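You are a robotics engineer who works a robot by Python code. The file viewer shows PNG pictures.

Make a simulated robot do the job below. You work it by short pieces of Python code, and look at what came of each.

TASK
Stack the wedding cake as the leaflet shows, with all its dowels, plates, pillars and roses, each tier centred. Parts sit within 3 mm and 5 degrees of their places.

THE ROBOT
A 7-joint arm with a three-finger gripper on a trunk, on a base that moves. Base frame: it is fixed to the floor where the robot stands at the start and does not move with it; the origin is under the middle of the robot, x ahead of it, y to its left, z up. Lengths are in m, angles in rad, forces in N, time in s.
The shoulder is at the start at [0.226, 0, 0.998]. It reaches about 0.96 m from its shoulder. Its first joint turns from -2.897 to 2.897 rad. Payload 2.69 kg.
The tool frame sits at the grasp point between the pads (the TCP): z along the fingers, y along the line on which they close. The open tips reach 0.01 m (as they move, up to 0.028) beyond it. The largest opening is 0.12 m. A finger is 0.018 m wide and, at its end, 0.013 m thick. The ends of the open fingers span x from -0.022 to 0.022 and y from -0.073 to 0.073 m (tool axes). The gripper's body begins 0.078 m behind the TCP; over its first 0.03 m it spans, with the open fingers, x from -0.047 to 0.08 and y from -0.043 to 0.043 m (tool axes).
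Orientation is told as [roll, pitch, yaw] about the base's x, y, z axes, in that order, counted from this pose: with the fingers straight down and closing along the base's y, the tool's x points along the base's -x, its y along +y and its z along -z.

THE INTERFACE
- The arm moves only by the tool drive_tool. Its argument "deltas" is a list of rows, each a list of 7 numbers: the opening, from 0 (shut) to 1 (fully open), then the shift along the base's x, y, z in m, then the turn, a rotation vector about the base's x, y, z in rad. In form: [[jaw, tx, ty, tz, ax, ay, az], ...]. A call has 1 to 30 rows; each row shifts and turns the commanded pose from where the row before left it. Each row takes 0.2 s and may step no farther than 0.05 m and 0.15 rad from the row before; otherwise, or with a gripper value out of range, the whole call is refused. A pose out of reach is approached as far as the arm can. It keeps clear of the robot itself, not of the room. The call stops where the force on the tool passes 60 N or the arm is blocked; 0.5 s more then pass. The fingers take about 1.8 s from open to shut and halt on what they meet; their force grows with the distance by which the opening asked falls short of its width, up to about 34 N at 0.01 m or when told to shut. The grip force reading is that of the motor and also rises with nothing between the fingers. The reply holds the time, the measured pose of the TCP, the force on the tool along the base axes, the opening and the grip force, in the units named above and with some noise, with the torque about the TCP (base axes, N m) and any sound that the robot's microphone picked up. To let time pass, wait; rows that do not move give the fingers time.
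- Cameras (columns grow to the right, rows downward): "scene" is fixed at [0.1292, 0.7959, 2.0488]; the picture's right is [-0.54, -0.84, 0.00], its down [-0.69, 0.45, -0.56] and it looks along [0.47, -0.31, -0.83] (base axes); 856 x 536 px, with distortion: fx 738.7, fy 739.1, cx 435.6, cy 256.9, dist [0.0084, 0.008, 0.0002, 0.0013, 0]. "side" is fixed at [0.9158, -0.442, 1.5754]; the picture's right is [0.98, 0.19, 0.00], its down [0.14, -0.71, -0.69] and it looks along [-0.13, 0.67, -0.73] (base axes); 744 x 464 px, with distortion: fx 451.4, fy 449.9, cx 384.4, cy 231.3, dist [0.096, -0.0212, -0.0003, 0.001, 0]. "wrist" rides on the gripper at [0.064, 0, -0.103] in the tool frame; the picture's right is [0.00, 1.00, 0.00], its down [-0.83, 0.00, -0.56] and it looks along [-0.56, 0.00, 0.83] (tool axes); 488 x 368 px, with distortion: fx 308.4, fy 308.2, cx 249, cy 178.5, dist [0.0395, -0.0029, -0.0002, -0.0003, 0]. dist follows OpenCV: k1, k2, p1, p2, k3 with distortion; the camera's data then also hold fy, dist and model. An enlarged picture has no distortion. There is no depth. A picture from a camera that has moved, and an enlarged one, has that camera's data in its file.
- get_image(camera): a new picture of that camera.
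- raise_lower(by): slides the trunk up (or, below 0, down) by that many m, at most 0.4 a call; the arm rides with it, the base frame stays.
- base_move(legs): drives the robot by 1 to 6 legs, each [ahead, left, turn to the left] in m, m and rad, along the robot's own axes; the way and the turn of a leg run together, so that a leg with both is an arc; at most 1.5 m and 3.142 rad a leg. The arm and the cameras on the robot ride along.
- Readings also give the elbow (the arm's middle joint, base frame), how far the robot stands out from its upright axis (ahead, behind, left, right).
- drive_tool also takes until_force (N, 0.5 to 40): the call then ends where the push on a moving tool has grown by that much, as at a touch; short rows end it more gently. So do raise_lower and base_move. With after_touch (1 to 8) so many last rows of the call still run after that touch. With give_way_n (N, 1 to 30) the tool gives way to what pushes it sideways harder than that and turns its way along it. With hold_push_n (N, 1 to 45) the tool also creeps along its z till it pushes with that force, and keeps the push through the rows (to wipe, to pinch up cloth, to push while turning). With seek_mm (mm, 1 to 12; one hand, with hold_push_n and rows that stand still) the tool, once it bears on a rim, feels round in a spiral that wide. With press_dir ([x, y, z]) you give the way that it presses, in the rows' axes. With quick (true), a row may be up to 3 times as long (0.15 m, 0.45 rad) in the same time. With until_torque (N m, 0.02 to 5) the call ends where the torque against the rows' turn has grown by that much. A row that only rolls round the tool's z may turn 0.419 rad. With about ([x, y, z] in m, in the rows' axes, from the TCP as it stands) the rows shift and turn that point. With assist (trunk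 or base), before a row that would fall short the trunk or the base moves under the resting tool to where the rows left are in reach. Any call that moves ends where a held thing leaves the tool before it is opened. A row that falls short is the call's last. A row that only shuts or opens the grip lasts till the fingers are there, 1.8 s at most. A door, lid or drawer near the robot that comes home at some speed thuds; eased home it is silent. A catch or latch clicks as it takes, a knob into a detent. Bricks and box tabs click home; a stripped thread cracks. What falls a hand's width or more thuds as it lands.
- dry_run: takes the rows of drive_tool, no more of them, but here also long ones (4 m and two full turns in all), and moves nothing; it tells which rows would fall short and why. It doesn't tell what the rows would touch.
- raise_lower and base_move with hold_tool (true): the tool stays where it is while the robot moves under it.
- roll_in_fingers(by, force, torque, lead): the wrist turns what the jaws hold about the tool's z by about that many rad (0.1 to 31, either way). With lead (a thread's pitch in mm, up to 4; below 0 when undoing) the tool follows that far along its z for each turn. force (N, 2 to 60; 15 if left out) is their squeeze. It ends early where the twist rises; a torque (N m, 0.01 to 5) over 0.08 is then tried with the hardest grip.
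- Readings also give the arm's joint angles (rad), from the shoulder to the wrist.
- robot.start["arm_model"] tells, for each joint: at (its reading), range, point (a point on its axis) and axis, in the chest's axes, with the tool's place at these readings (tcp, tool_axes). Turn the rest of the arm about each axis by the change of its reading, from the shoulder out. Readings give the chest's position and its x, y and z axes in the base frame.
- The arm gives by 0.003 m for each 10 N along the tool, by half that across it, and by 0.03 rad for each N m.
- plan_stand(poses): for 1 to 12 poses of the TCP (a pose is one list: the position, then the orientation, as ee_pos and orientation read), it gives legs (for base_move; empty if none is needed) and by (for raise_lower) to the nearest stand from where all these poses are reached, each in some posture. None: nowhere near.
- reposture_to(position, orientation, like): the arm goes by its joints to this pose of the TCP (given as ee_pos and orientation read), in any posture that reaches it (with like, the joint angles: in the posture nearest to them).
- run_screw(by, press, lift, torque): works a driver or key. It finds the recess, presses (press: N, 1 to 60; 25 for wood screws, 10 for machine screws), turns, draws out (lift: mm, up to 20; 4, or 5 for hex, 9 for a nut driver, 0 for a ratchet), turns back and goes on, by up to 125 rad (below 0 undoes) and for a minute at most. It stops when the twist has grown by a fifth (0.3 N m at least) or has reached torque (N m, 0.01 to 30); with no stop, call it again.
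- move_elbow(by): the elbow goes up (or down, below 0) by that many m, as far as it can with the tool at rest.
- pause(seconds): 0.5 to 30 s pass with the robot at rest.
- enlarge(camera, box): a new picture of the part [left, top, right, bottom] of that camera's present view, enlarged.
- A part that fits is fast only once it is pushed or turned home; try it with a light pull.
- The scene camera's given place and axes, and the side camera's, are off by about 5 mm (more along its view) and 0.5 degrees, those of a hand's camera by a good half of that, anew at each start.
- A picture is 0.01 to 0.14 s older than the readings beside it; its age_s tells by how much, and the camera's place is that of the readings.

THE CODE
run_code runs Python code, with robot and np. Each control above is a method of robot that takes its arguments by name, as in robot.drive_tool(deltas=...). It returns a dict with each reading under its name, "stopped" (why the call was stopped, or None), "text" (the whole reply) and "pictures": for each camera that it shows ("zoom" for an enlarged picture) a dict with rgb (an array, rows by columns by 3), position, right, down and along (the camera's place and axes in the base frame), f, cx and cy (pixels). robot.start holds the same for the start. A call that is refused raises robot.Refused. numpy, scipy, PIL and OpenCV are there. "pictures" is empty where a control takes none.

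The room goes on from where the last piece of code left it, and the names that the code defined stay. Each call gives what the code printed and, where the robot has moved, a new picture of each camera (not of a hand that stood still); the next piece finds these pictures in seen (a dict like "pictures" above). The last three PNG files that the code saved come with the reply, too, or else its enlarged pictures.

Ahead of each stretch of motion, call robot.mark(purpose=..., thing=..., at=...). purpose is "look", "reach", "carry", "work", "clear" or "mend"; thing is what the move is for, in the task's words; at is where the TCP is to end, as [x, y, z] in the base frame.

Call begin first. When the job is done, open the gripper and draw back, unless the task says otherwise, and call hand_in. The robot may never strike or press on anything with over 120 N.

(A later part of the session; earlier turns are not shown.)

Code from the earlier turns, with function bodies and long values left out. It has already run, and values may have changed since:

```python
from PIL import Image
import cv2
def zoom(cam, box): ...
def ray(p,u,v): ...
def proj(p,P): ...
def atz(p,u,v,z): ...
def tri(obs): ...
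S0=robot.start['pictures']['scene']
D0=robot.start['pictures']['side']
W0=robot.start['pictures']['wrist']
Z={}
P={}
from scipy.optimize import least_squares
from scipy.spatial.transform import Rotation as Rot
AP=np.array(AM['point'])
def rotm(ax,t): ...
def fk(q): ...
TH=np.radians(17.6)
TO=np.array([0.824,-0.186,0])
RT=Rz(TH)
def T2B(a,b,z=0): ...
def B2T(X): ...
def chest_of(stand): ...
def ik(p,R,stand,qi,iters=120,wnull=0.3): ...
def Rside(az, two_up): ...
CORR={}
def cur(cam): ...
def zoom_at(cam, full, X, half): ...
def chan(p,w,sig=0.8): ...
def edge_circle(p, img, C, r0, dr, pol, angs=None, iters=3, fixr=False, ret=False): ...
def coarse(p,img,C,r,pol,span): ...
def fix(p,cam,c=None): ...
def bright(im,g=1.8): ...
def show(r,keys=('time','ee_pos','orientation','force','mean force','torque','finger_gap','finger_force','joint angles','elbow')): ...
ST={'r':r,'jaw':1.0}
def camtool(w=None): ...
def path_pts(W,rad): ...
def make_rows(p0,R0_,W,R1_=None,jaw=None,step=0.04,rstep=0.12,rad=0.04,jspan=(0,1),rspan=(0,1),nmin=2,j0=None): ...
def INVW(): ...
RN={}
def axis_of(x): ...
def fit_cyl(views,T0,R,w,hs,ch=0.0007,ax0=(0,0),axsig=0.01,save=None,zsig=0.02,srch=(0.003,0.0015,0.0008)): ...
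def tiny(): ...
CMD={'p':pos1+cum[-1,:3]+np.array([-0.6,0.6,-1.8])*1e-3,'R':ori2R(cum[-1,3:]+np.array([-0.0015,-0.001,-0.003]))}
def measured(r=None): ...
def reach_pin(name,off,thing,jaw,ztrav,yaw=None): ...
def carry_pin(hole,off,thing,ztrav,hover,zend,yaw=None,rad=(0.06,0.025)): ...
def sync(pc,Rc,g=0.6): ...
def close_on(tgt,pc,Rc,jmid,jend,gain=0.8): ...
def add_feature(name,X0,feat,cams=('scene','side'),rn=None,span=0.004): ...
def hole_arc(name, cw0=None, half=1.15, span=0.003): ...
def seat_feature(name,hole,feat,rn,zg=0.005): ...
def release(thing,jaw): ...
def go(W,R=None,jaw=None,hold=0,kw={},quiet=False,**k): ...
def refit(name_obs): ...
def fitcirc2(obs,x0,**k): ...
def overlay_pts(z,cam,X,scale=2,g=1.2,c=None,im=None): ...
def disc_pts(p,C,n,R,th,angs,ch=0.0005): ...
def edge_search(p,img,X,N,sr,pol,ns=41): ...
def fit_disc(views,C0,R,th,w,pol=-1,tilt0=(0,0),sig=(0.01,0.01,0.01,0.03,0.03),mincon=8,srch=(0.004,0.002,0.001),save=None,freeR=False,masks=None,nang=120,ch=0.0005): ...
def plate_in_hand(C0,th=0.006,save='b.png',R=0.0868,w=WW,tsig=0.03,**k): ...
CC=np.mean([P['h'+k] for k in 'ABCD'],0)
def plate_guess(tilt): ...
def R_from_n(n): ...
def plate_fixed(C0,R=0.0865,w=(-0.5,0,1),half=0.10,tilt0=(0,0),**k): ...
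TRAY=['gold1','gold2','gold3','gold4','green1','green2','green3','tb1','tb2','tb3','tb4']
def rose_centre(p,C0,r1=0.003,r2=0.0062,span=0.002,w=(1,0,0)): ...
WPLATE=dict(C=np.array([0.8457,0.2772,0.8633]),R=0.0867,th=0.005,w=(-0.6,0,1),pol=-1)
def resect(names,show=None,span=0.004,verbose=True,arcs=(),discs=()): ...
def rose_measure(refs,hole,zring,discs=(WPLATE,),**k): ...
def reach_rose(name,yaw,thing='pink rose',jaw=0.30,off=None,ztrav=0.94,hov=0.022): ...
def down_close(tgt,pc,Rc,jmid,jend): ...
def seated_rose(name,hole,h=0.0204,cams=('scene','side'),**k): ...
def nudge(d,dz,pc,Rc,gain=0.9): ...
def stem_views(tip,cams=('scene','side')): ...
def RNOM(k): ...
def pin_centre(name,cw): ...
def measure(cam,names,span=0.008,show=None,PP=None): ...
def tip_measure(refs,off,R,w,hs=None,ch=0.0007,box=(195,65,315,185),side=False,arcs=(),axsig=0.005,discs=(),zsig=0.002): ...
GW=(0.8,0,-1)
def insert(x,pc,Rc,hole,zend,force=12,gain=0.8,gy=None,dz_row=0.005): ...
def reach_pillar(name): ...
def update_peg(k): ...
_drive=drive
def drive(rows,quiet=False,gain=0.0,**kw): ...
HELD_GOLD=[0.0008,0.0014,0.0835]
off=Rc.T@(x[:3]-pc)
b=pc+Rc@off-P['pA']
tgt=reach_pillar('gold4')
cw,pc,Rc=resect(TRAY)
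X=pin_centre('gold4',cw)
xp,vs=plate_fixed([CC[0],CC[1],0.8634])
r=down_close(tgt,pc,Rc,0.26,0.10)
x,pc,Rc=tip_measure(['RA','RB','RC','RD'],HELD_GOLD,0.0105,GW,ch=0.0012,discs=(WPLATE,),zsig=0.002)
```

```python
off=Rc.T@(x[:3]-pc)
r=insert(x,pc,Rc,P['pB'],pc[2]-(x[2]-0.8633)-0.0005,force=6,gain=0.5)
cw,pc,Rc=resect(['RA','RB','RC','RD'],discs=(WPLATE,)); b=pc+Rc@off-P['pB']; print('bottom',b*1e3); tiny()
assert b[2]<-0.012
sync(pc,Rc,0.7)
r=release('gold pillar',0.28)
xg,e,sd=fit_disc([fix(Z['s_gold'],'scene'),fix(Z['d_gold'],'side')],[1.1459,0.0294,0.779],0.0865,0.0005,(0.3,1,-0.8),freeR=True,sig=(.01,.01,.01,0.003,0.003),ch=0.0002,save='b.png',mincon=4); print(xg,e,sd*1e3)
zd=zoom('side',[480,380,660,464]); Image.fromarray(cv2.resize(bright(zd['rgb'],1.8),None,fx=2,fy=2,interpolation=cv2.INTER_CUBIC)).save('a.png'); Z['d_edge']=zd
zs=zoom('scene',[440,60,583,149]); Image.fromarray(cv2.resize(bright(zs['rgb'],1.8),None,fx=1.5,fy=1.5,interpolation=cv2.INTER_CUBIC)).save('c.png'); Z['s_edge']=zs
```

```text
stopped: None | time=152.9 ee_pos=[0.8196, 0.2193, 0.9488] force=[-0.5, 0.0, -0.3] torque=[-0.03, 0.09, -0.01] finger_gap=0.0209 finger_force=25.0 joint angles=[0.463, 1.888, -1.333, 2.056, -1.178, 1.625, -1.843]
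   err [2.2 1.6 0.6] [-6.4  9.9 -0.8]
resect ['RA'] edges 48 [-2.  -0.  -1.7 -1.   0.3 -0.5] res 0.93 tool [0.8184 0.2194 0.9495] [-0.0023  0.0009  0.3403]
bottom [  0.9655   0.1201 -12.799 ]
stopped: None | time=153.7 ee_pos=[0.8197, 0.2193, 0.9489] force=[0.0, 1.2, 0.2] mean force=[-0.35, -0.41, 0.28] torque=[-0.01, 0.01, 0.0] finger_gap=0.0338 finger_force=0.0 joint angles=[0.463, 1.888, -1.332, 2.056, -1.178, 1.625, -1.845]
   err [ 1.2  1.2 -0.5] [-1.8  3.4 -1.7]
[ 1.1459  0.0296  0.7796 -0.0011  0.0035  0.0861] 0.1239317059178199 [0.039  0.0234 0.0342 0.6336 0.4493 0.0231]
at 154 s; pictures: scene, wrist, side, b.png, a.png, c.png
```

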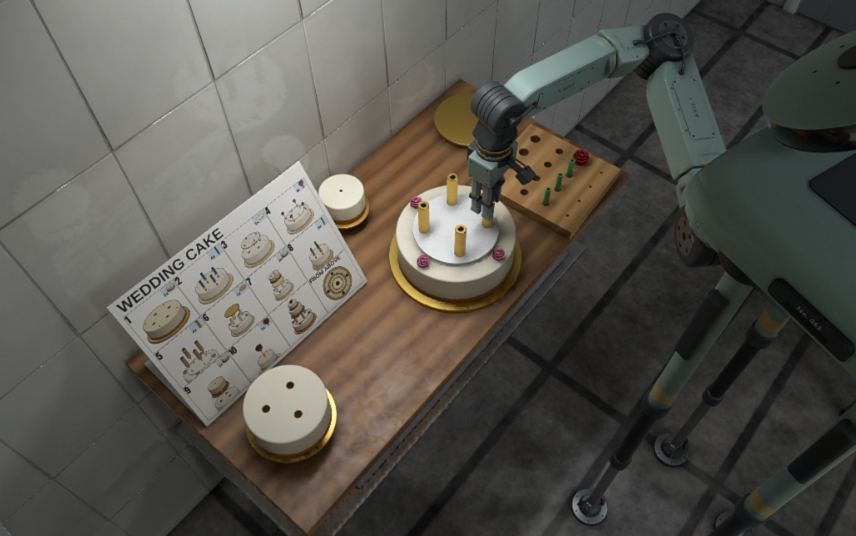

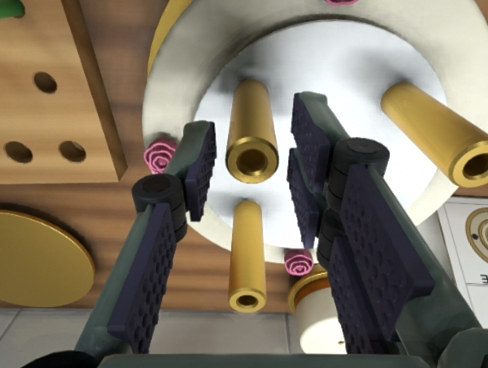

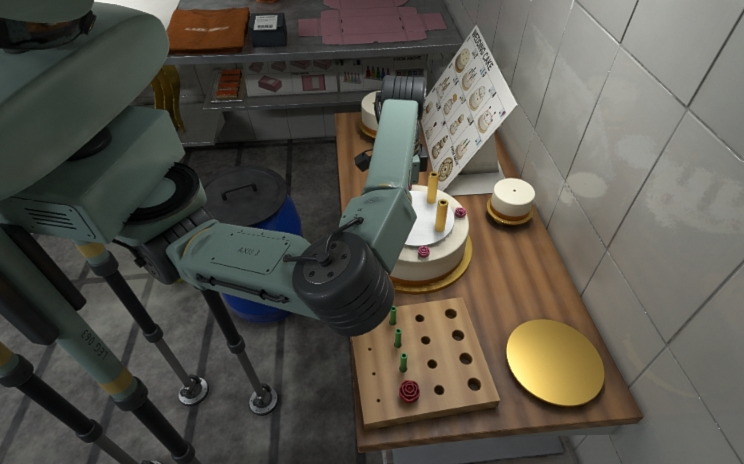

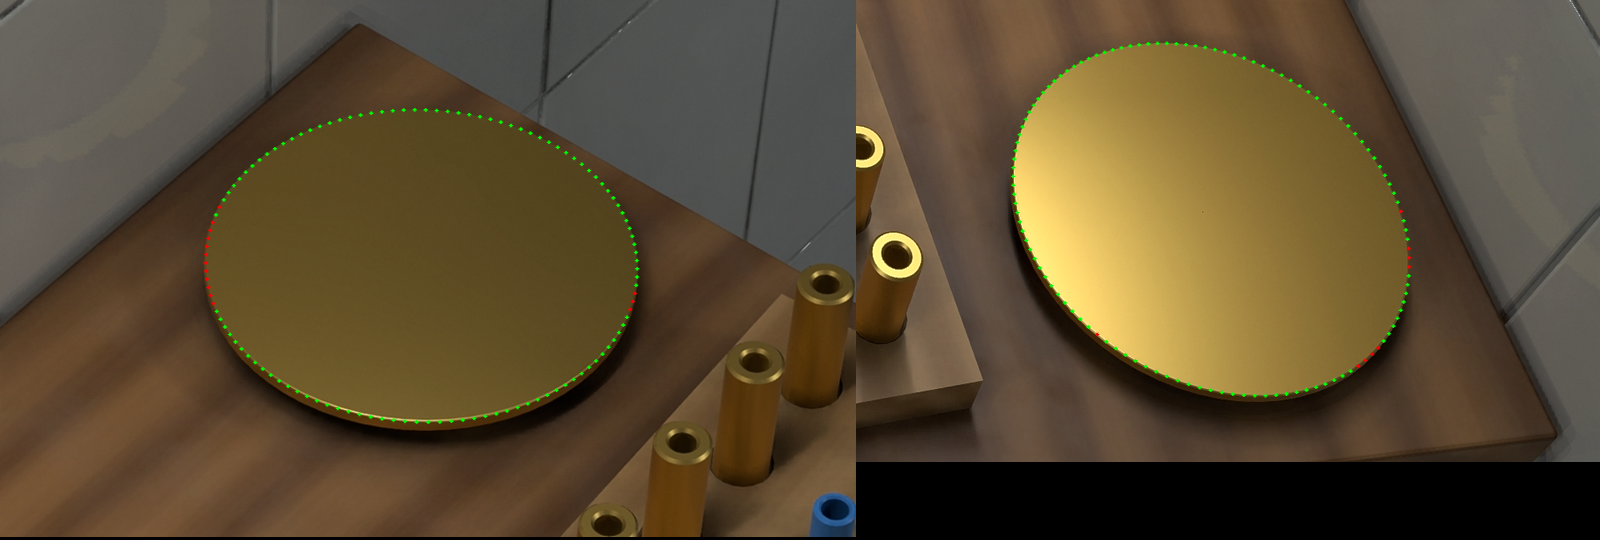

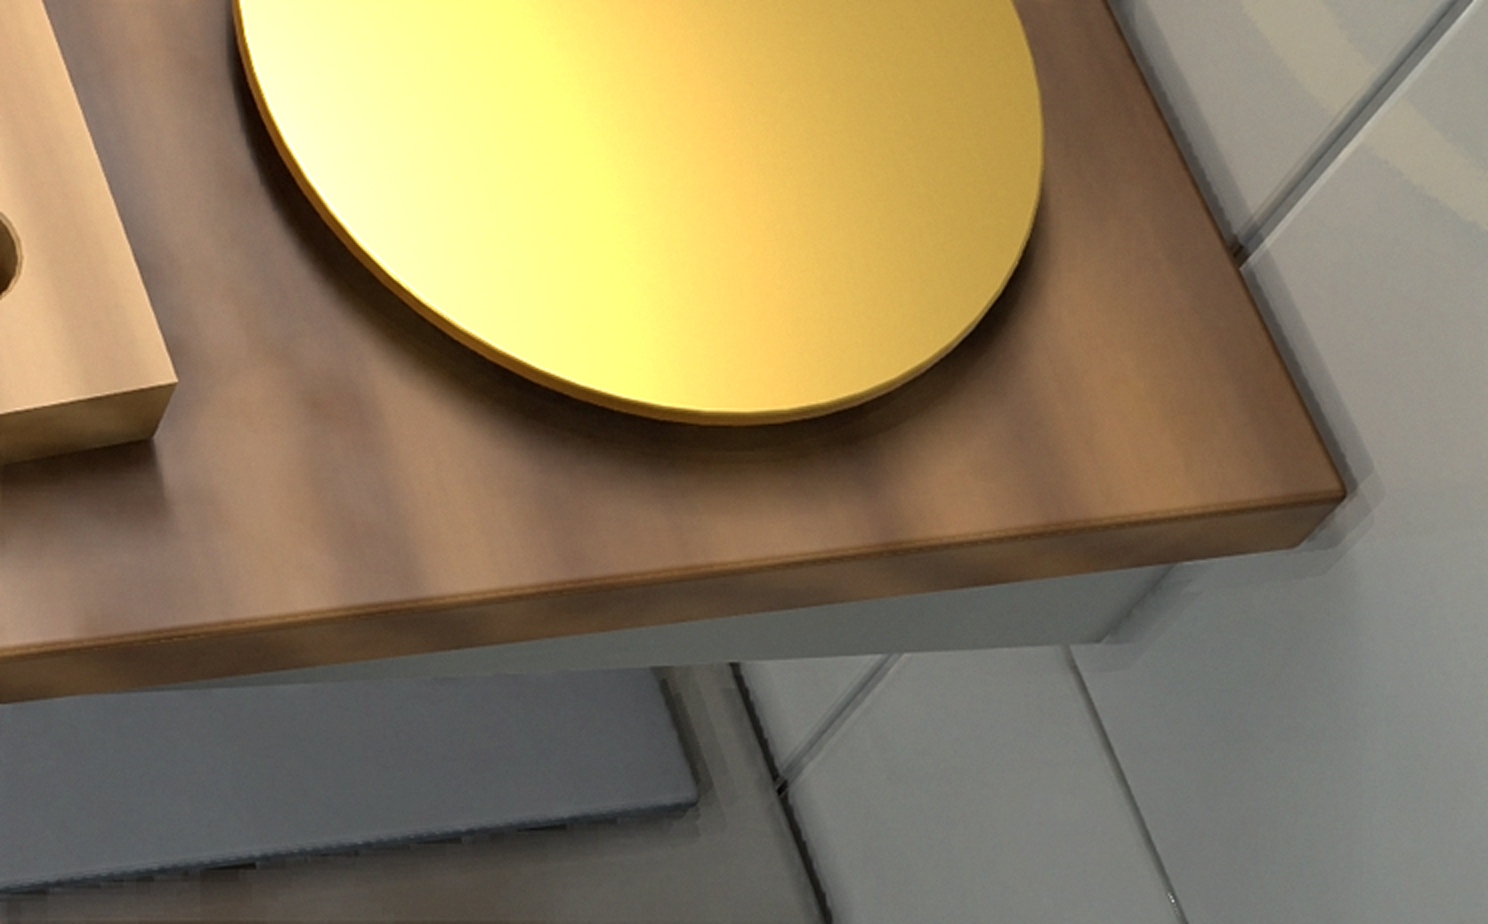

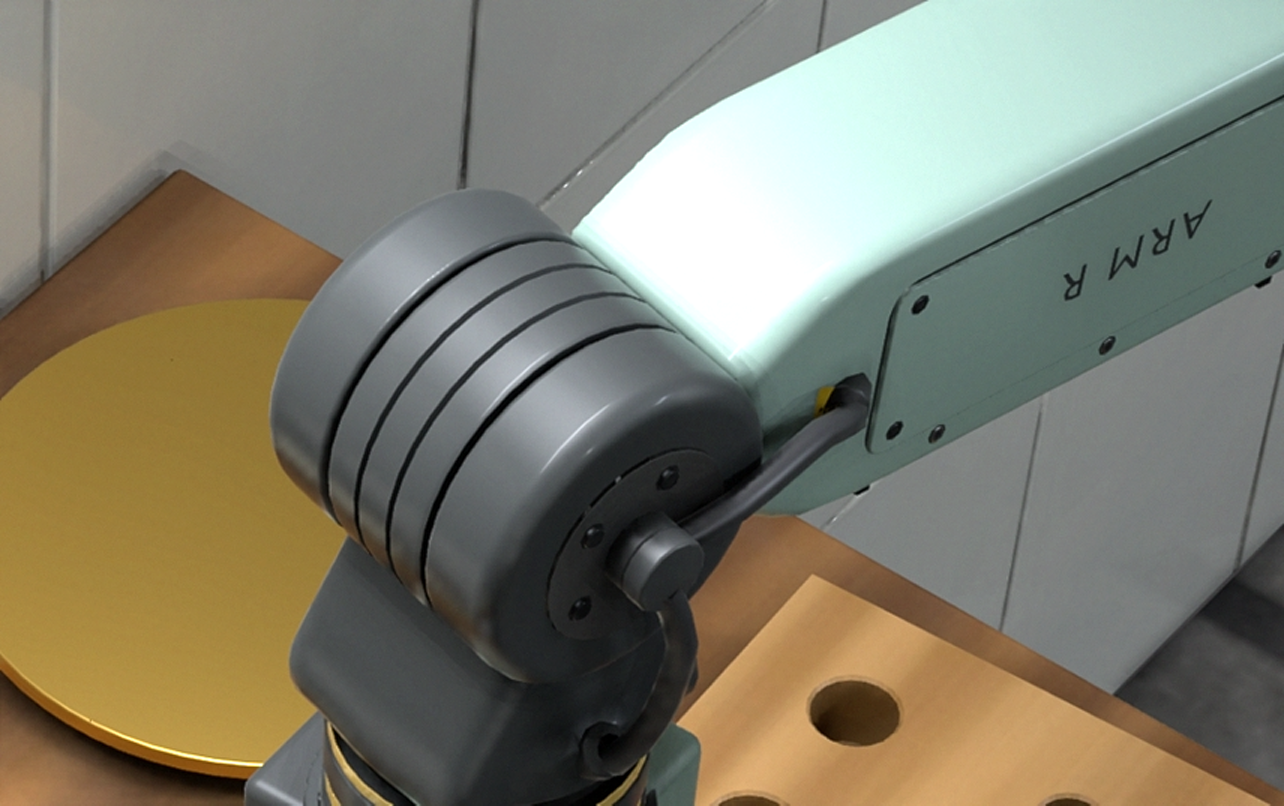

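```python
p=fix(Z['d_edge'],'side'); s2=lambda u,v:((u+.5)/2-.5,(v+.5)/2-.5)
c=atz(p,*s2(177,381),0.788); o,d=ray(p,*s2(152,440)); t=((c-o)[:2]@d[:2])/(d[:2]@d[:2]); print('tray corner',c,'foot',o+d*t)
E=[atz(p,*s2(u,v),0.760) for u,v in[(0,650),(700,570),(1345,489),(1110,0)]]; print([B2T(e) for e in E])
e=E[2]-E[0]; print('edge dir',np.degrees(np.arctan2(e[1],e[0])))
GP=np.array([xg[0],xg[1],0.7797]); print('gold',B2T(GP),'cake',B2T(CC))
MT=np.mean([P[k] for k in('mA','mB','mC')],0); print('mid',MT,B2T(MT),np.degrees(np.arctan2(*(P['mB']-MT)[[1,0]])))
print('floor joint with wall',B2T(atz(p,*s2(780,790),0.0)))
ps=fix(S0,'scene'); print('wall foot',[B2T(atz(ps,u,v,0)) for u,v in[(700,2),(585,145)]])
print('lower shelf',tri([(fix(W0,'wrist'),142,164.5),(ps,585,250)]), B2T(tri([(fix(W0,'wrist'),142,164.5),(ps,585,250)])[0]))
pd=fix(D0,'side'); print('barrel',[B2T(atz(pd,u,v,0.0)) for u,v in[(265,322),(308,285),(222,295)]],[B2T(atz(pd,u,v,0.5)) for u,v in [(190,205),(286,187),(240,167),(238,226)]])
print(ST['r']['stands out'],ST['r']['robot x, y, heading'],B2T([0.267,-0.012,0]))
```

```text
tray corner [ 1.0463 -0.0731  0.788 ] foot [ 1.0463 -0.0732  0.7585]
[array([0.2026, 0.002 , 0.76  ]), array([ 0.3491, -0.0005,  0.76  ]), array([ 0.4883, -0.0014,  0.76  ]), array([0.491 , 0.1105, 0.76  ])]
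edge dir 16.926545902553475
gold [0.3721 0.1081 0.7797] cake [0.161  0.4347 0.8526]
mid [0.6985 0.7337 0.8634] [0.1585 0.9146 0.8634] -163.1097210584605
floor joint with wall [0.6677 0.166  0.    ]
wall foot [array([ 0.4709, -1.7171,  0.    ]), array([ 0.4028, -0.6867,  0.    ])]
lower shelf (array([ 0.8601, -0.1651,  0.4212]), [0.0020874089391109286, 0.0020874089391109264]) [0.0407 0.009  0.4212]
barrel [array([-0.3477,  0.7715,  0.    ]), array([-0.1771,  0.9332,  0.    ]), array([-0.532 ,  0.9286,  0.    ])] [array([-0.5113,  0.9451,  0.5   ]), array([-0.1923,  1.0008,  0.5   ]), array([-0.3636,  1.136 ,  0.5   ]), array([-0.3428,  0.8231,  0.5   ])]
[0.628, 0.306, 0.306, 0.306] [0.2671, -0.0123, -0.012] [-0.4783  0.3343  0.    ]
at 154 s; pictures: none, as the robot has not moved
```

```python
def Rside2(az,pitch=0.0):
    R=Rside(az,False); return R@rotm(np.array([1.,0,0]),-pitch)   # pitch>0: fingers lean down
print(Rside2(0,0.1)[:,2])
def seg_pts(a,b,n=12): return a+(b-a)*np.linspace(0,1,n)[:,None]
def d_box(X,lo,hi): return np.linalg.norm(np.maximum(np.maximum(np.array(lo)-X,X-np.array(hi)),0),axis=1)
def d_cyl(X,c,R,z0,z1): return np.hypot(np.maximum(np.hypot(X[:,0]-c[0],X[:,1]-c[1])-R,0),np.maximum(np.maximum(z0-X[:,2],X[:,2]-z1),0))
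STACK={'top':0.948}
def clear(sh,el,wr,tcp,R):
    out={}
    parts={'upper':(seg_pts(sh,el),0.06),'elbow':(el[None],0.08),'fore':(seg_pts(el,wr),0.055),'wrist':(seg_pts(wr,tcp-R[:,2]*0.125,5),0.06),'cam':((tcp+R@[0.07,0,-0.112])[None],0.028)}
    for k,(X,rr) in parts.items():
        X=(X-TO)@RT
        ds={'table':d_box(X,(0,0,0.62),(0.5,1.04,0.76)),'tray':d_box(X,(0,0.03,0.76),(0.25,0.26,0.79)),'greens':d_box(X,(0.07,0.05,0.76),(0.115,0.23,0.84)),'big':d_cyl(X,(0.161,0.435),0.124,0.76,0.875),'stack':d_cyl(X,(0.161,0.435),0.088,0.76,STACK['top']),'wall':np.maximum(0.49-X[:,0],0)}
        ds['leaflet']=np.min([d_box(X,(0.26+0.14*t,0.595,0.76+0.265*t),(0.5,1.02,0.76+0.265*t)) for t in np.linspace(0,1,10)],0)
        for o,dd in ds.items(): out[(k,o)]=dd.min()-rr
    k=min(out,key=out.get); return k,round(float(out[k]),3)
def clear_now(r=None):
    r=ST['r'] if r is None else r
    t,Rr,pts,_=fk(np.array(r['joint angles'])); Rc_=np.array(r['chest axes']).T; c=np.array(r['chest position']); W=c+pts@Rc_.T
    print('   elbow',np.round(B2T(W[3]),3),'wrist',np.round(B2T(W[5]),3),'clear',clear(W[1],W[3],W[5],c+Rc_@t,Rc_@Rr))
def sim(poses,stand,q,every=3):
    c,Rc_=chest_of(stand); sh=c+Rc_@AP[1]
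    for i,(p,R) in enumerate(poses):
        q,e,el,wr=ik(p,R,stand,q,iters=30,wnull=0.05)
        if i%every==0 or i==len(poses)-1: print(i,round(e,4),np.round(q,2),'el',np.round(B2T(el),2),clear(sh,el,wr,p,R))
    return q
def ease(n):
    k=np.arange(n)+0.5; v=np.minimum(1,np.minimum(k,n-k)/2.0+0.1); return np.r_[0,np.cumsum(v)/v.sum()]
def pose_path(p0,W,Rfun,n,rad=0.05):
    pts=path_pts([p0]+list(W),rad); s=np.r_[0,np.cumsum(np.linalg.norm(np.diff(pts,axis=0),axis=1))]; u=ease(n)
    X=np.stack([np.interp(u*s[-1],s,pts[:,i]) for i in range(3)],1); return [(X[i],Rfun(u[i])) for i in range(n+1)]
def rows_of(poses,j0,j1,jspan=(0,1)):
    n=len(poses)-1; uj=np.clip((ease(n)-jspan[0])/(jspan[1]-jspan[0]),0,1)
    return [[float(j0+(j1-j0)*uj[i+1]),*map(float,poses[i+1][0]-poses[i][0]),*map(float,Rot.from_matrix(poses[i+1][1]@poses[i][1].T).as_rotvec())] for i in range(n)]
DELTA=np.radians(8); AZG=TH+np.pi/2-DELTA; RG=Rside2(AZG,0.0); zg=RG[:,2]
def turn_to_side(R0_,R1_,sign=-1):
    # tilt the fingers up toward R1's direction while rolling about them
    z0,z1=R0_[:,2],R1_[:,2]; ax=np.cross(z0,z1); ang=np.arctan2(np.linalg.norm(ax),z0@z1); ax/=np.linalg.norm(ax)
    rel=(rotm(ax,ang)@R0_).T@R1_; roll=np.arctan2(rel[1,0],rel[0,0])
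    if roll*sign<0 and abs(roll)>1.5: roll+=2*np.pi*sign
    print('tilt',ang,'roll',roll)
    return lambda u:rotm(ax,ang*u)@R0_@rotm(np.array([0,0,1.]),roll*u)
standB=[0.363,-0.100,-0.012,1.029]
pre=GP-zg*(0.0865+0.028+0.035); pre[2]=0.781
pstart=CMD['p']+[0.096,-0.088,0.055]
Rf=turn_to_side(CMD['R'],RG,+1)
path=pose_path(pstart,[T2B(0.25,-0.02,0.97),pre-zg*0.02+[0,0,0.05],pre],lambda u:Rf(min(1,u/0.92)),29,rad=0.1)
rows=np.array(rows_of(path,0.28,0.12)); print(np.linalg.norm(rows[:,1:4],axis=1).max(),np.linalg.norm(rows[:,4:],axis=1).max())
q=sim(path,standB,np.array(ST['r']['joint angles']))
put=np.r_[CC[:2],0.945]-zg*0.0965
path2=pose_path(pre,[pre+[0,0,0.21],put+[0,0,0.045],put],lambda u:RG,20)
q=sim(path2,standB,q)
```

```text
[ 0.995   0.     -0.0998]
tilt 1.5718516917905703 roll 3.3166208040074148
0.01852631071553921 0.14557911324509873
0 0.0 [ 0.46  1.95 -1.22  2.   -1.08  1.71 -1.86] el [ 0.06 -0.06  1.17] (('wrist', 'stack'), 0.135)
3 0.0 [ 0.64  1.88 -1.18  2.04 -1.08  1.62 -1.69] el [ 0.03 -0.11  1.15] (('wrist', 'stack'), 0.158)
6 0.0 [ 0.85  1.77 -1.17  2.06 -1.06  1.53 -1.5 ] el [-0.03 -0.16  1.11] (('cam', 'stack'), 0.2)
9 0.0 [ 1.01  1.67 -1.19  2.   -0.99  1.47 -1.33] el [-0.08 -0.19  1.08] (('wrist', 'greens'), 0.212)
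12 0.0 [ 1.11  1.6  -1.24  1.89 -0.89  1.44 -1.17] el [-0.11 -0.2   1.05] (('wrist', 'greens'), 0.203)
15 0.0 [ 1.16  1.54 -1.32  1.73 -0.76  1.45 -1.01] el [-0.13 -0.21  1.03] (('wrist', 'wall'), 0.199)
18 0.0 [ 1.13  1.48 -1.41  1.51 -0.62  1.48 -0.83] el [-0.12 -0.2   1.  ] (('cam', 'wall'), 0.168)
21 0.0 [ 1.04  1.41 -1.51  1.27 -0.48  1.53 -0.64] el [-0.09 -0.19  0.97] (('cam', 'wall'), 0.121)
24 0.0 [ 0.9   1.33 -1.58  0.99 -0.33  1.63 -0.42] el [-0.04 -0.17  0.94] (('cam', 'wall'), 0.082)
27 0.0 [ 0.73  1.24 -1.61  0.66 -0.24  1.77 -0.29] el [ 0.01 -0.13  0.91] (('cam', 'wall'), 0.06)
29 0.0 [ 0.69  1.21 -1.62  0.6  -0.25  1.79 -0.33] el [ 0.01 -0.12  0.9 ] (('cam', 'wall'), 0.057)
0 0.0 [ 0.69  1.21 -1.62  0.6  -0.25  1.79 -0.33] el [ 0.01 -0.12  0.9 ] (('cam', 'wall'), 0.057)
3 0.0 [ 0.8   1.3  -1.59  0.85 -0.21  1.69 -0.19] el [-0.01 -0.15  0.93] (('cam', 'wall'), 0.057)
6 0.0 [ 0.87  1.43 -1.52  1.01 -0.14  1.61 -0.03] el [-0.03 -0.17  0.98] (('cam', 'wall'), 0.059)
9 0.0 [ 1.05  1.44 -1.52  1.5  -0.15  1.31  0.04] el [-0.09 -0.2   0.98] (('cam', 'wall'), 0.103)
12 0.0 [ 1.15  1.42 -1.56  1.87 -0.18  1.03  0.07] el [-0.12 -0.2   0.97] (('wrist', 'greens'), 0.137)
15 0.0 [ 1.16  1.41 -1.6   2.17 -0.22  0.74  0.1 ] el [-0.13 -0.2   0.97] (('wrist', 'greens'), 0.104)
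18 0.0 [ 1.07  1.42 -1.67  2.4  -0.28  0.42  0.11] el [-0.1  -0.2   0.97] (('wrist', 'greens'), 0.082)
20 0.0 [ 1.06  1.36 -1.78  2.41 -0.34  0.38  0.05] el [-0.09 -0.19  0.95] (('wrist', 'greens'), 0.045)
at 154 s; pictures: none, as the robot has not moved
```

```python
p=CMD['p'].copy()
robot.mark(purpose='clear',thing='gold pillar',at=list(map(float,p+[0,0,0.06])))
r=go([p+[0,0,0.06]],step=0.03)
grasp=GP-zg*(0.0865+0.028-0.018); grasp[2]=0.7805
robot.mark(purpose='reach',thing='gold plate',at=list(map(float,grasp)))
r=robot.base_move(legs=[[0.086,-0.163,0.0]]); ST['r']=r; show(r); print(r['robot x, y, heading'],r['chest position'])
cw,pc,Rc=resect(TRAY); CMD['p']=pc; CMD['R']=Rc; clear_now()
for k in 'ABCD': add_feature('top'+k,[*P['p'+k][:2],0.9415],(0.0062,(0.5,0.5,0),1),span=0.003)
Rf=turn_to_side(CMD['R'],RG,+1)
path=pose_path(CMD['p'],[T2B(0.25,-0.03,0.98),pre-zg*0.02+[0,0,0.05],pre+[0,0,0.004]],lambda u:Rf(min(1,u/0.94)),30,rad=0.1)
rows=rows_of(path,0.28,0.125,(0.2,0.8)); A=np.array(rows); print(np.linalg.norm(A[:,1:4],axis=1).max(),np.linalg.norm(A[:,4:],axis=1).max())
dr=robot.dry_run(deltas=rows); print({k:v for k,v in dr.items() if k!='pictures'}); tiny()
```

```text
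stopped: None | time=154.9 ee_pos=[0.82, 0.2189, 1.0112] force=[0.2, 0.1, 0.2] torque=[-0.01, -0.01, -0.04] finger_gap=0.0338 finger_force=0.1 joint angles=[0.461, 1.953, -1.222, 1.97, -1.079, 1.719, -1.871]
   err [ 1.5 -0.1  1.6] [ 1.   1.5 -2.3]
stopped: None | time=157.1 ee_pos=[0.9074, 0.0476, 1.0112] orientation=[0.001, 0.002, 0.331] force=[-0.2, -0.2, 0.4] torque=[0.0, 0.05, 0.02] finger_gap=0.0338 finger_force=0.0 joint angles=[0.461, 1.955, -1.222, 1.972, -1.077, 1.719, -1.869] elbow=[0.8874, -0.3046, 1.1793]
[0.3553, -0.1807, -0.012] [0.4785, -0.184, 1.0306]
resect ['tb3', 'tb4'] edges 0 [ 0.3 -1.  -0.2  1.2  0.3  0.6] res 0.01 tool [0.905  0.0494 1.0103] [-0.0001  0.0033  0.3344]
   elbow [ 0.023 -0.134  1.177] wrist [0.149 0.198 1.245] clear (('wrist', 'stack'), 0.179)
   topA scene 6.31 0.04
topA [0.9058 0.2472 0.9415] one view
   topB scene 6.3 0.04
topB [0.8198 0.2197 0.9415] one view
   topC scene 6.29 0.03
   topC side 5.12 0.11
topC [0.7911 0.3059 0.9424] [0.0003 0.0003]
   topD scene 6.3 0.04
topD [0.8778 0.333  0.9415] one view
tilt 1.5714064501821972 roll 3.3051514866939025
0.01620596430326185 0.13707150039317234
{'stopped': None, 'text': 'every row is in reach', 'every row is in reach': ''}
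at 157 s; pictures: scene, wrist, side, t.png
```

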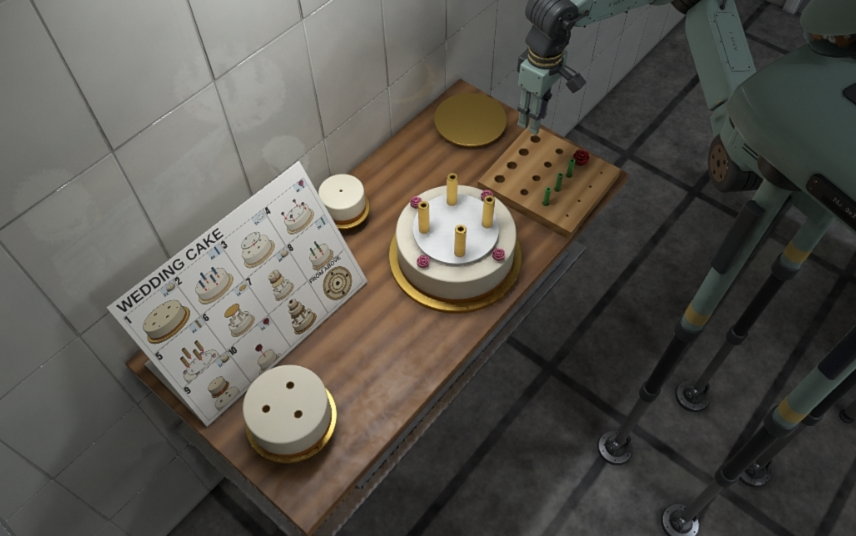

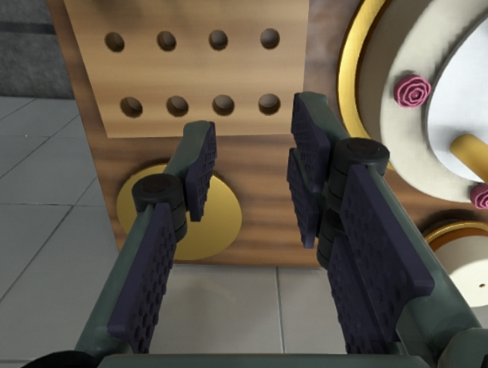

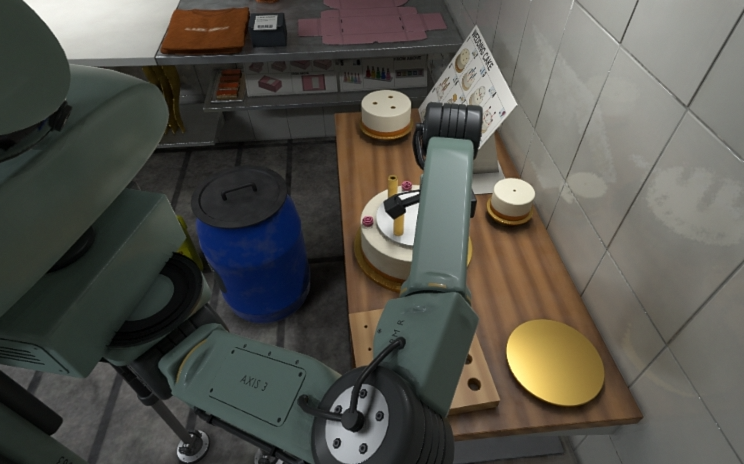

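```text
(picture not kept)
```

```python
r=drive(rows); clear_now(); print(r['trunk travel left (down, up)'],r['chest position'])
pc,Rc=camtool(); print(pc,pre,Rot.from_matrix(Rc@RG.T).as_rotvec())
zw=zoom('wrist',[170,60,330,260]); Image.fromarray(cv2.resize(bright(zw['rgb'],1.6),None,fx=2,fy=2,interpolation=cv2.INTER_CUBIC)).save('a.png')
zd=zoom('side',[500,360,670,464]); Image.fromarray(bright(zd['rgb'],1.6)).save('b.png')
```

```text
stopped: None | time=163.4 ee_pos=[1.1711, -0.1187, 0.7852] force=[-0.4, -0.1, 0.4] torque=[0.01, -0.02, 0.04] finger_gap=0.0149 finger_force=0.1 joint angles=[0.625, 1.183, -1.566, 0.712, -0.279, 1.628, -0.283]
   err [ 1.3 -0.7 -0. ] [0.8 1.5 4.1]
   elbow [-0.01  -0.175  0.895] wrist [ 0.319 -0.275  0.784] clear (('cam', 'wall'), 0.056)
[-0.608, 0.005] [0.4787, -0.1842, 1.0306]
[ 1.1732 -0.1183  0.7848] [ 1.1709 -0.1178  0.781 ] [0.0007 0.0002 0.0039]
at 163 s; pictures: scene, wrist, side, a.png, b.png
```

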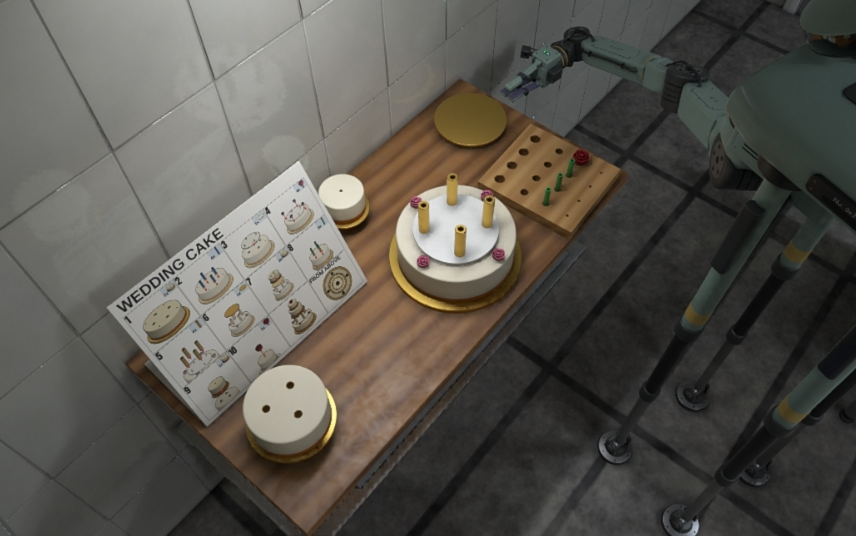

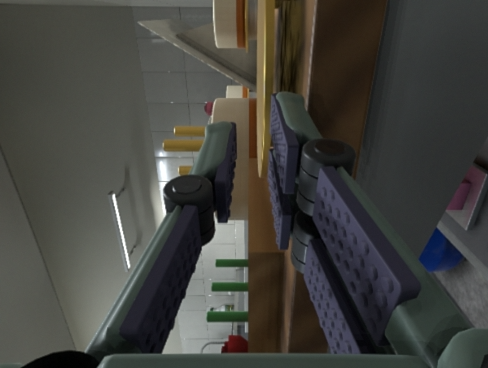

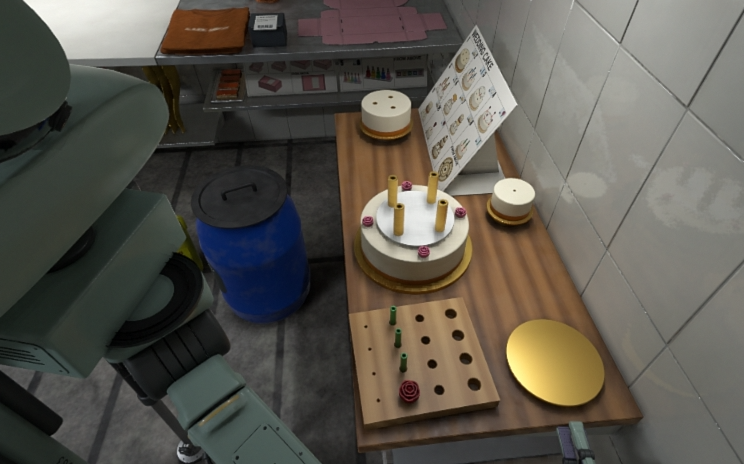

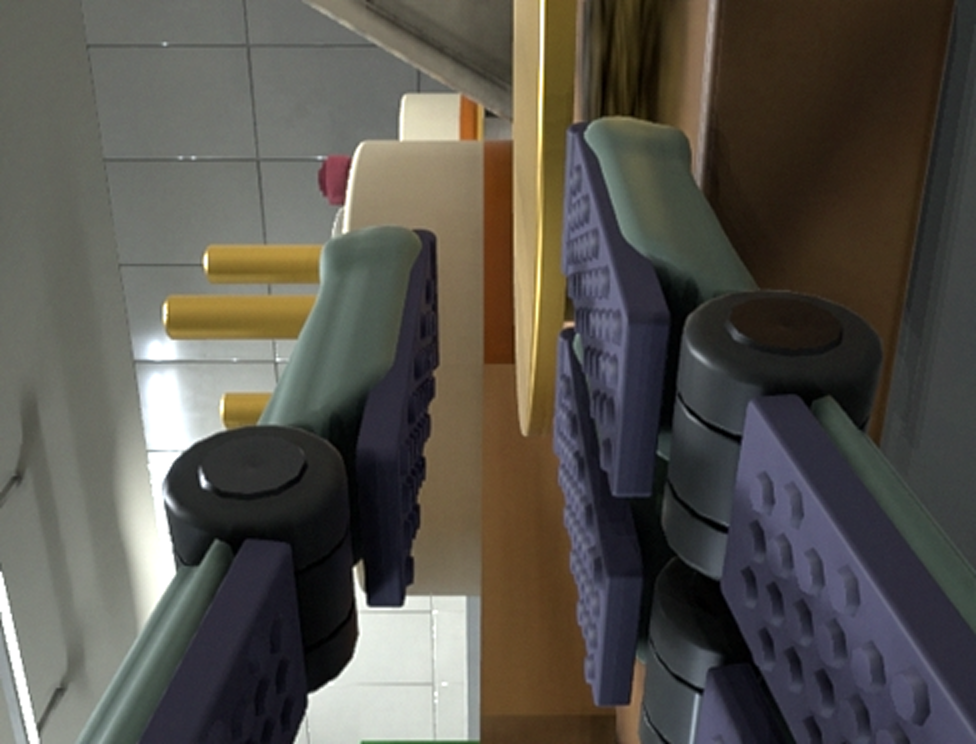

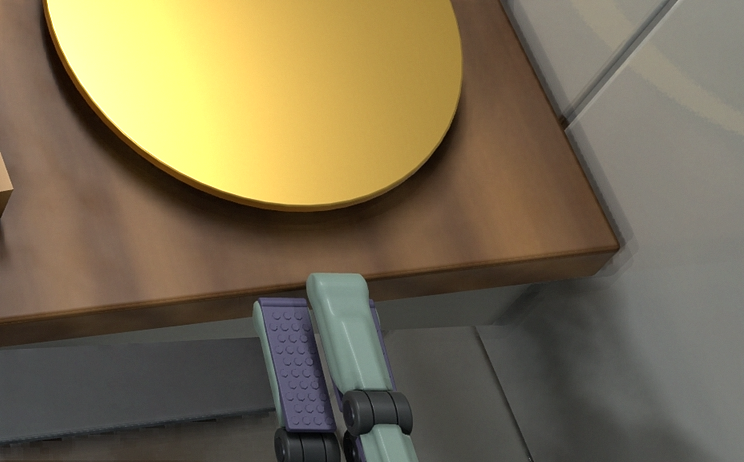

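```python
RN.update({'top'+k:0.0063 for k in 'ABCD'})
for k in 'ABCD':
    obs=[]
    for c in('scene','side'):
        z=fix(zoom_at(c,fix(cur(c),c),P['top'+k],0.02),c); img=chan(z,(0.5,0.5,0)); C0=np.r_[P['top'+k][:2],0.9435]
        C0=coarse(z,img,C0,0.0063,1,0.003); C,rr,e=edge_circle(z,img,C0,0.0063,0.0006,1); obs.append((z,*proj(z,C)[0])); print('   ',k,c,round(rr*1e3,2),round(e*1e3,2))
    P['top'+k],res=tri(obs); print(k,P['top'+k],np.round(res,4),np.round((P['top'+k]-P['h'+k])*1e3,1))
def strip(boxes,g=2.0):
    zs=[zoom('wrist',b) for b in boxes]; return zs
ZG=[zoom('wrist',[240,y,322,y+62]) for y in (0,60,120)]
def drawlines(z,cam,lines,c=None,g=2.0,scale=1,col=(255,0,255)):
    im=bright(z['rgb'],g).copy()
    if scale!=1: im=cv2.resize(im,None,fx=scale,fy=scale,interpolation=cv2.INTER_CUBIC)
    zc=fix(z,cam,c)
    for X in lines:
        X=np.array(X); X=X[(X-zc['position'])@zc['along']>0.02]
        for u in (proj(zc,X)+0.5)*scale-0.5:
            if np.abs(u).max()<3000: cv2.circle(im,tuple(np.round(u*16).astype(int)),12,col,-1,cv2.LINE_AA,4)
    return im
def circ(C,R,n=180): a=np.linspace(0,2*np.pi,n); return np.array(C)+R*np.stack([np.cos(a),np.sin(a),0*a],1)
L=[circ(GP,0.0865),circ(GP-[0,0,0.005],0.0865),[T2B(a,-0.001,0.7597) for a in np.arange(0.1,0.49,0.002)]]
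for k in range(4):
    a=np.radians(16.9+45+90*k); L.append([GP+[0.0638*np.cos(a),0.0638*np.sin(a),-h] for h in np.arange(0.005,0.0201,0.001)])
Image.fromarray(np.hstack([np.rot90(drawlines(z,'wrist',L,g=2.2,scale=1.5),-1) for z in ZG[::-1]])).save('a.png')
```

```text
A scene 6.29 0.04
    A side 6.28 0.07
A [0.9047 0.2479 0.943 ] [0.0001 0.0001] [ 1.8 -0.4 90.3]
    B scene 6.28 0.04
    B side 6.3 0.06
B [0.8187 0.2204 0.9431] [0.0001 0.0001] [ 1.3  0.4 90.4]
    C scene 6.27 0.03
    C side 5.09 0.11
C [0.7911 0.3059 0.9424] [0.0003 0.0003] [ 2.1  0.2 89.7]
    D scene 6.29 0.05
    D side 6.3 0.08
D [0.8768 0.3336 0.9431] [0. 0.] [ 2.2 -0.4 90.4]
at 163 s; pictures: a.png
```

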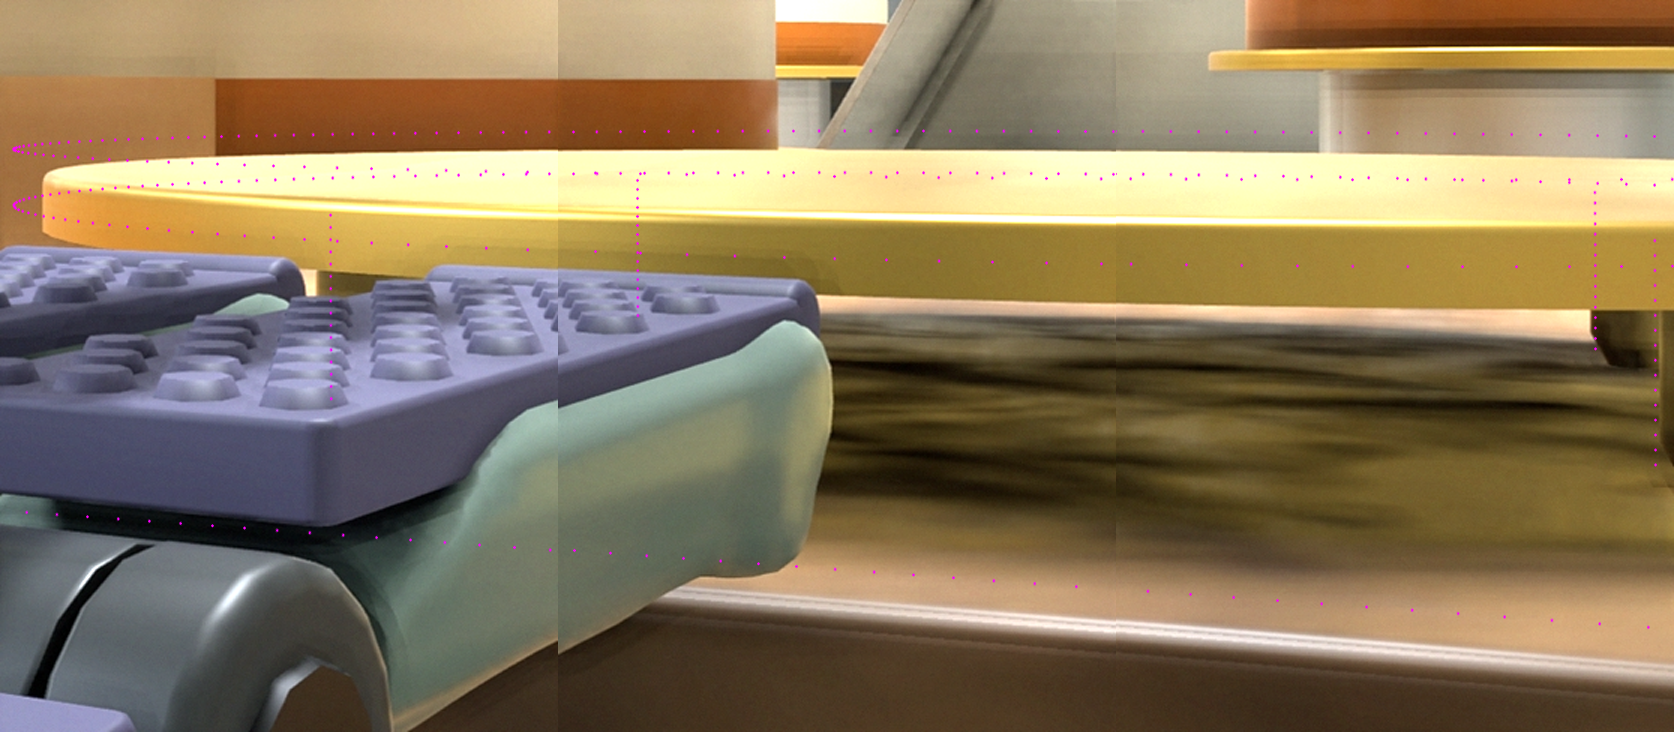

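```python
def unrot(X,Y):
    # pixel of the rotated strip picture -> (zoom picture, u, v)
    Hs=[int(round(z['rgb'].shape[0]*1.5)) for z in ZG[::-1]]; i=0
    while X>=Hs[i]: X-=Hs[i]; i+=1
    return ZG[::-1][i],(Y+0.5)/1.5-0.5,(Hs[i]-1-X+0.5)/1.5-0.5
def tangent_res(c,XY,C,R,side):
    z,u,v=unrot(*XY); o,d=ray(fix(z,'wrist',c),u,v); d2=d[:2]/np.linalg.norm(d[:2]); w=np.array(C)[:2]-o[:2]
    return (d2[0]*w[1]-d2[1]*w[0])*side-R
def height_res(c,XY,C,R,near=True):
    z,u,v=unrot(*XY); o,d=ray(fix(z,'wrist',c),u,v); a=d[:2]@d[:2]; w=o[:2]-C[:2]; b=w@d[:2]; t=(-b+(-1 if near else 1)*np.sqrt(b*b-a*(w@w-R*R)))/a
    return (o+d*t)[2]-C[2]
def fpeg(x):
    c=x[:6]; pg=lambda k:GP+0.0638*np.array([np.cos(x[6]+np.pi/4+k*np.pi/2),np.sin(x[6]+np.pi/4+k*np.pi/2),0])
    out=[tangent_res(c,(43,205),GP,0.0866,-1),tangent_res(c,(317,280),pg(2),0.00475,-1),tangent_res(c,(1590,325),pg(0),0.00475,-1),tangent_res(c,(1660,400),pg(3),0.00475,-1),
         tangent_res(c,(777,110),CC,0.1235,1),tangent_res(c,(1208,62),[1.0663,0.4196],0.0555,-1)]
    out+=[height_res(c,(1116,305),GP-[0,0,0.005],0.0865),height_res(c,(1600,309),GP-[0,0,0.005],0.0865),height_res(c,(200,258),GP-[0,0,0.005],0.0865),height_res(c,(700,149),GP,0.0862,False),height_res(c,(1400,153),GP,0.0862,False)]
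    return np.r_[np.array(out)/np.array([.0002,.0002,.0002,.0002,.001,.001]+[.0002]*5),(c-CORR['wrist'])/np.r_[[0.002]*3,[0.002]*3]]
s=least_squares(fpeg,np.r_[CORR['wrist'],np.radians(17)],x_scale=0.001,loss='soft_l1'); print(np.round((s.x[:6]-CORR['wrist'])*1e3,1),np.degrees(s.x[6]),np.round(s.fun,1),np.degrees(np.sqrt(np.linalg.inv(s.jac.T@s.jac)[6,6])))
cw=s.x[:6]; GYAW=s.x[6]
pc,Rc=camtool(fix(fix(cur('wrist'),'wrist',cw),'wrist',INVW())); print('tool',pc,'rot err',Rot.from_matrix(Rc@RG.T).as_rotvec(),'plate in tool',Rc.T@(GP-pc))
zf=zoom('wrist',[265,80,375,200]); Z['finger']=zf
pcu,Rcu=camtool()
grid=[[pcu+Rcu@[0.0205,0.0009+0.00745+t,zz] for zz in np.arange(0.027,-0.04,-0.002)] for t in(0,0.013,0.016,0.019)]+[[pcu+Rcu@[0.0205,0.0009+0.00745+t,zz] for t in np.arange(0,0.02,0.0005)] for zz in (0.027,0.007,-0.013,-0.023,-0.033)]
Image.fromarray(np.rot90(drawlines(zf,'wrist',grid,g=2.2,scale=2.5),-1)).save('a.png')
```

```text
code86:10: RuntimeWarning: invalid value encountered in sqrt
  z,u,v=unrot(*XY); o,d=ray(fix(z,'wrist',c),u,v); a=d[:2]@d[:2]; w=o[:2]-C[:2]; b=w@d[:2]; t=(-b+(-1 if near else 1)*np.sqrt(b*b-a*(w@w-R*R)))/a
[-2.   3.4  4.8  2.2 -0.1 -1. ] 17.242470985273496 [ 0.6 -0.8 -0.3  0.1 -2.   0.6 -0.6 -0.1  0.8  0.1 -0.2 -1.   1.7  2.4  1.1 -0.  -0.5] 0.22619543200625034
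tool [ 1.1676 -0.117   0.7868] rot err [ 0.0014 -0.0004  0.0016] plate in tool [0.0033 0.0073 0.1481]
at 163 s; pictures: a.png
```

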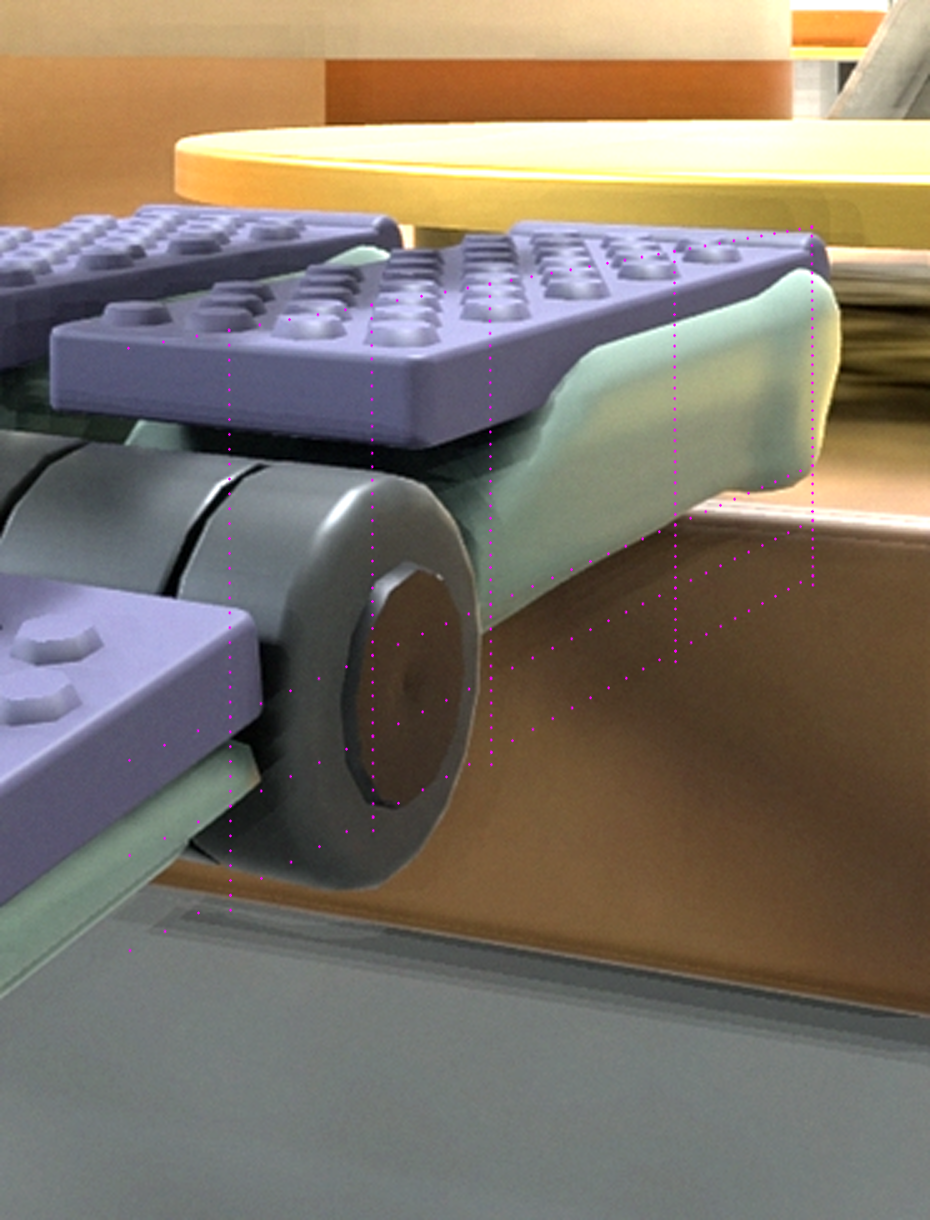

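```python
DELTA=np.radians(3.5); AZG=TH+np.pi/2-DELTA; RG=Rside2(AZG,0.0); zg=RG[:,2]
CMD['p']=pc+[0.0015,0,0]; CMD['R']=Rc
t1=GP-zg*(0.0865+0.027+0.007); t1[2]=pc[2]-0.0034
rows=make_rows(CMD['p'],CMD['R'],[t1],RG,0.125,step=0.008)
r=drive(rows,until_force=5); clear_now()
def gapview(name='a.png'):
    global ZG
    ZG=[zoom('wrist',[240,y,322,y+62]) for y in (20,80,140)]
    L=[circ(GP,0.0865),circ(GP-[0,0,0.005],0.0865)]
    Image.fromarray(np.hstack([np.rot90(drawlines(z,'wrist',L,c=cw,g=2.2,scale=1.5),-1) for z in ZG[::-1]])).save(name)
gapview(); print(camtool()[0],t1)
zd=zoom('side',[520,370,644,447]); Image.fromarray(bright(zd['rgb'],1.6)).save('b.png')
```

```text
stopped: None | time=165.3 ee_pos=[1.1779, -0.0896, 0.7813] force=[1.0, -0.5, 0.3] torque=[0.01, 0.01, 0.01] finger_gap=0.0149 finger_force=0.0 joint angles=[0.463, 1.194, -1.541, 0.515, -0.269, 1.738, -0.312]
   err [ 3.1 -2.7 -1.7] [ 2.3  0.3 -3.6]
   elbow [ 0.028 -0.137  0.899] wrist [ 0.351 -0.252  0.782] clear (('cam', 'wall'), 0.033)
[ 1.1789 -0.0903  0.7821] [ 1.1753 -0.0873  0.7834]
at 165 s; pictures: scene, wrist, side, a.png, b.png
```

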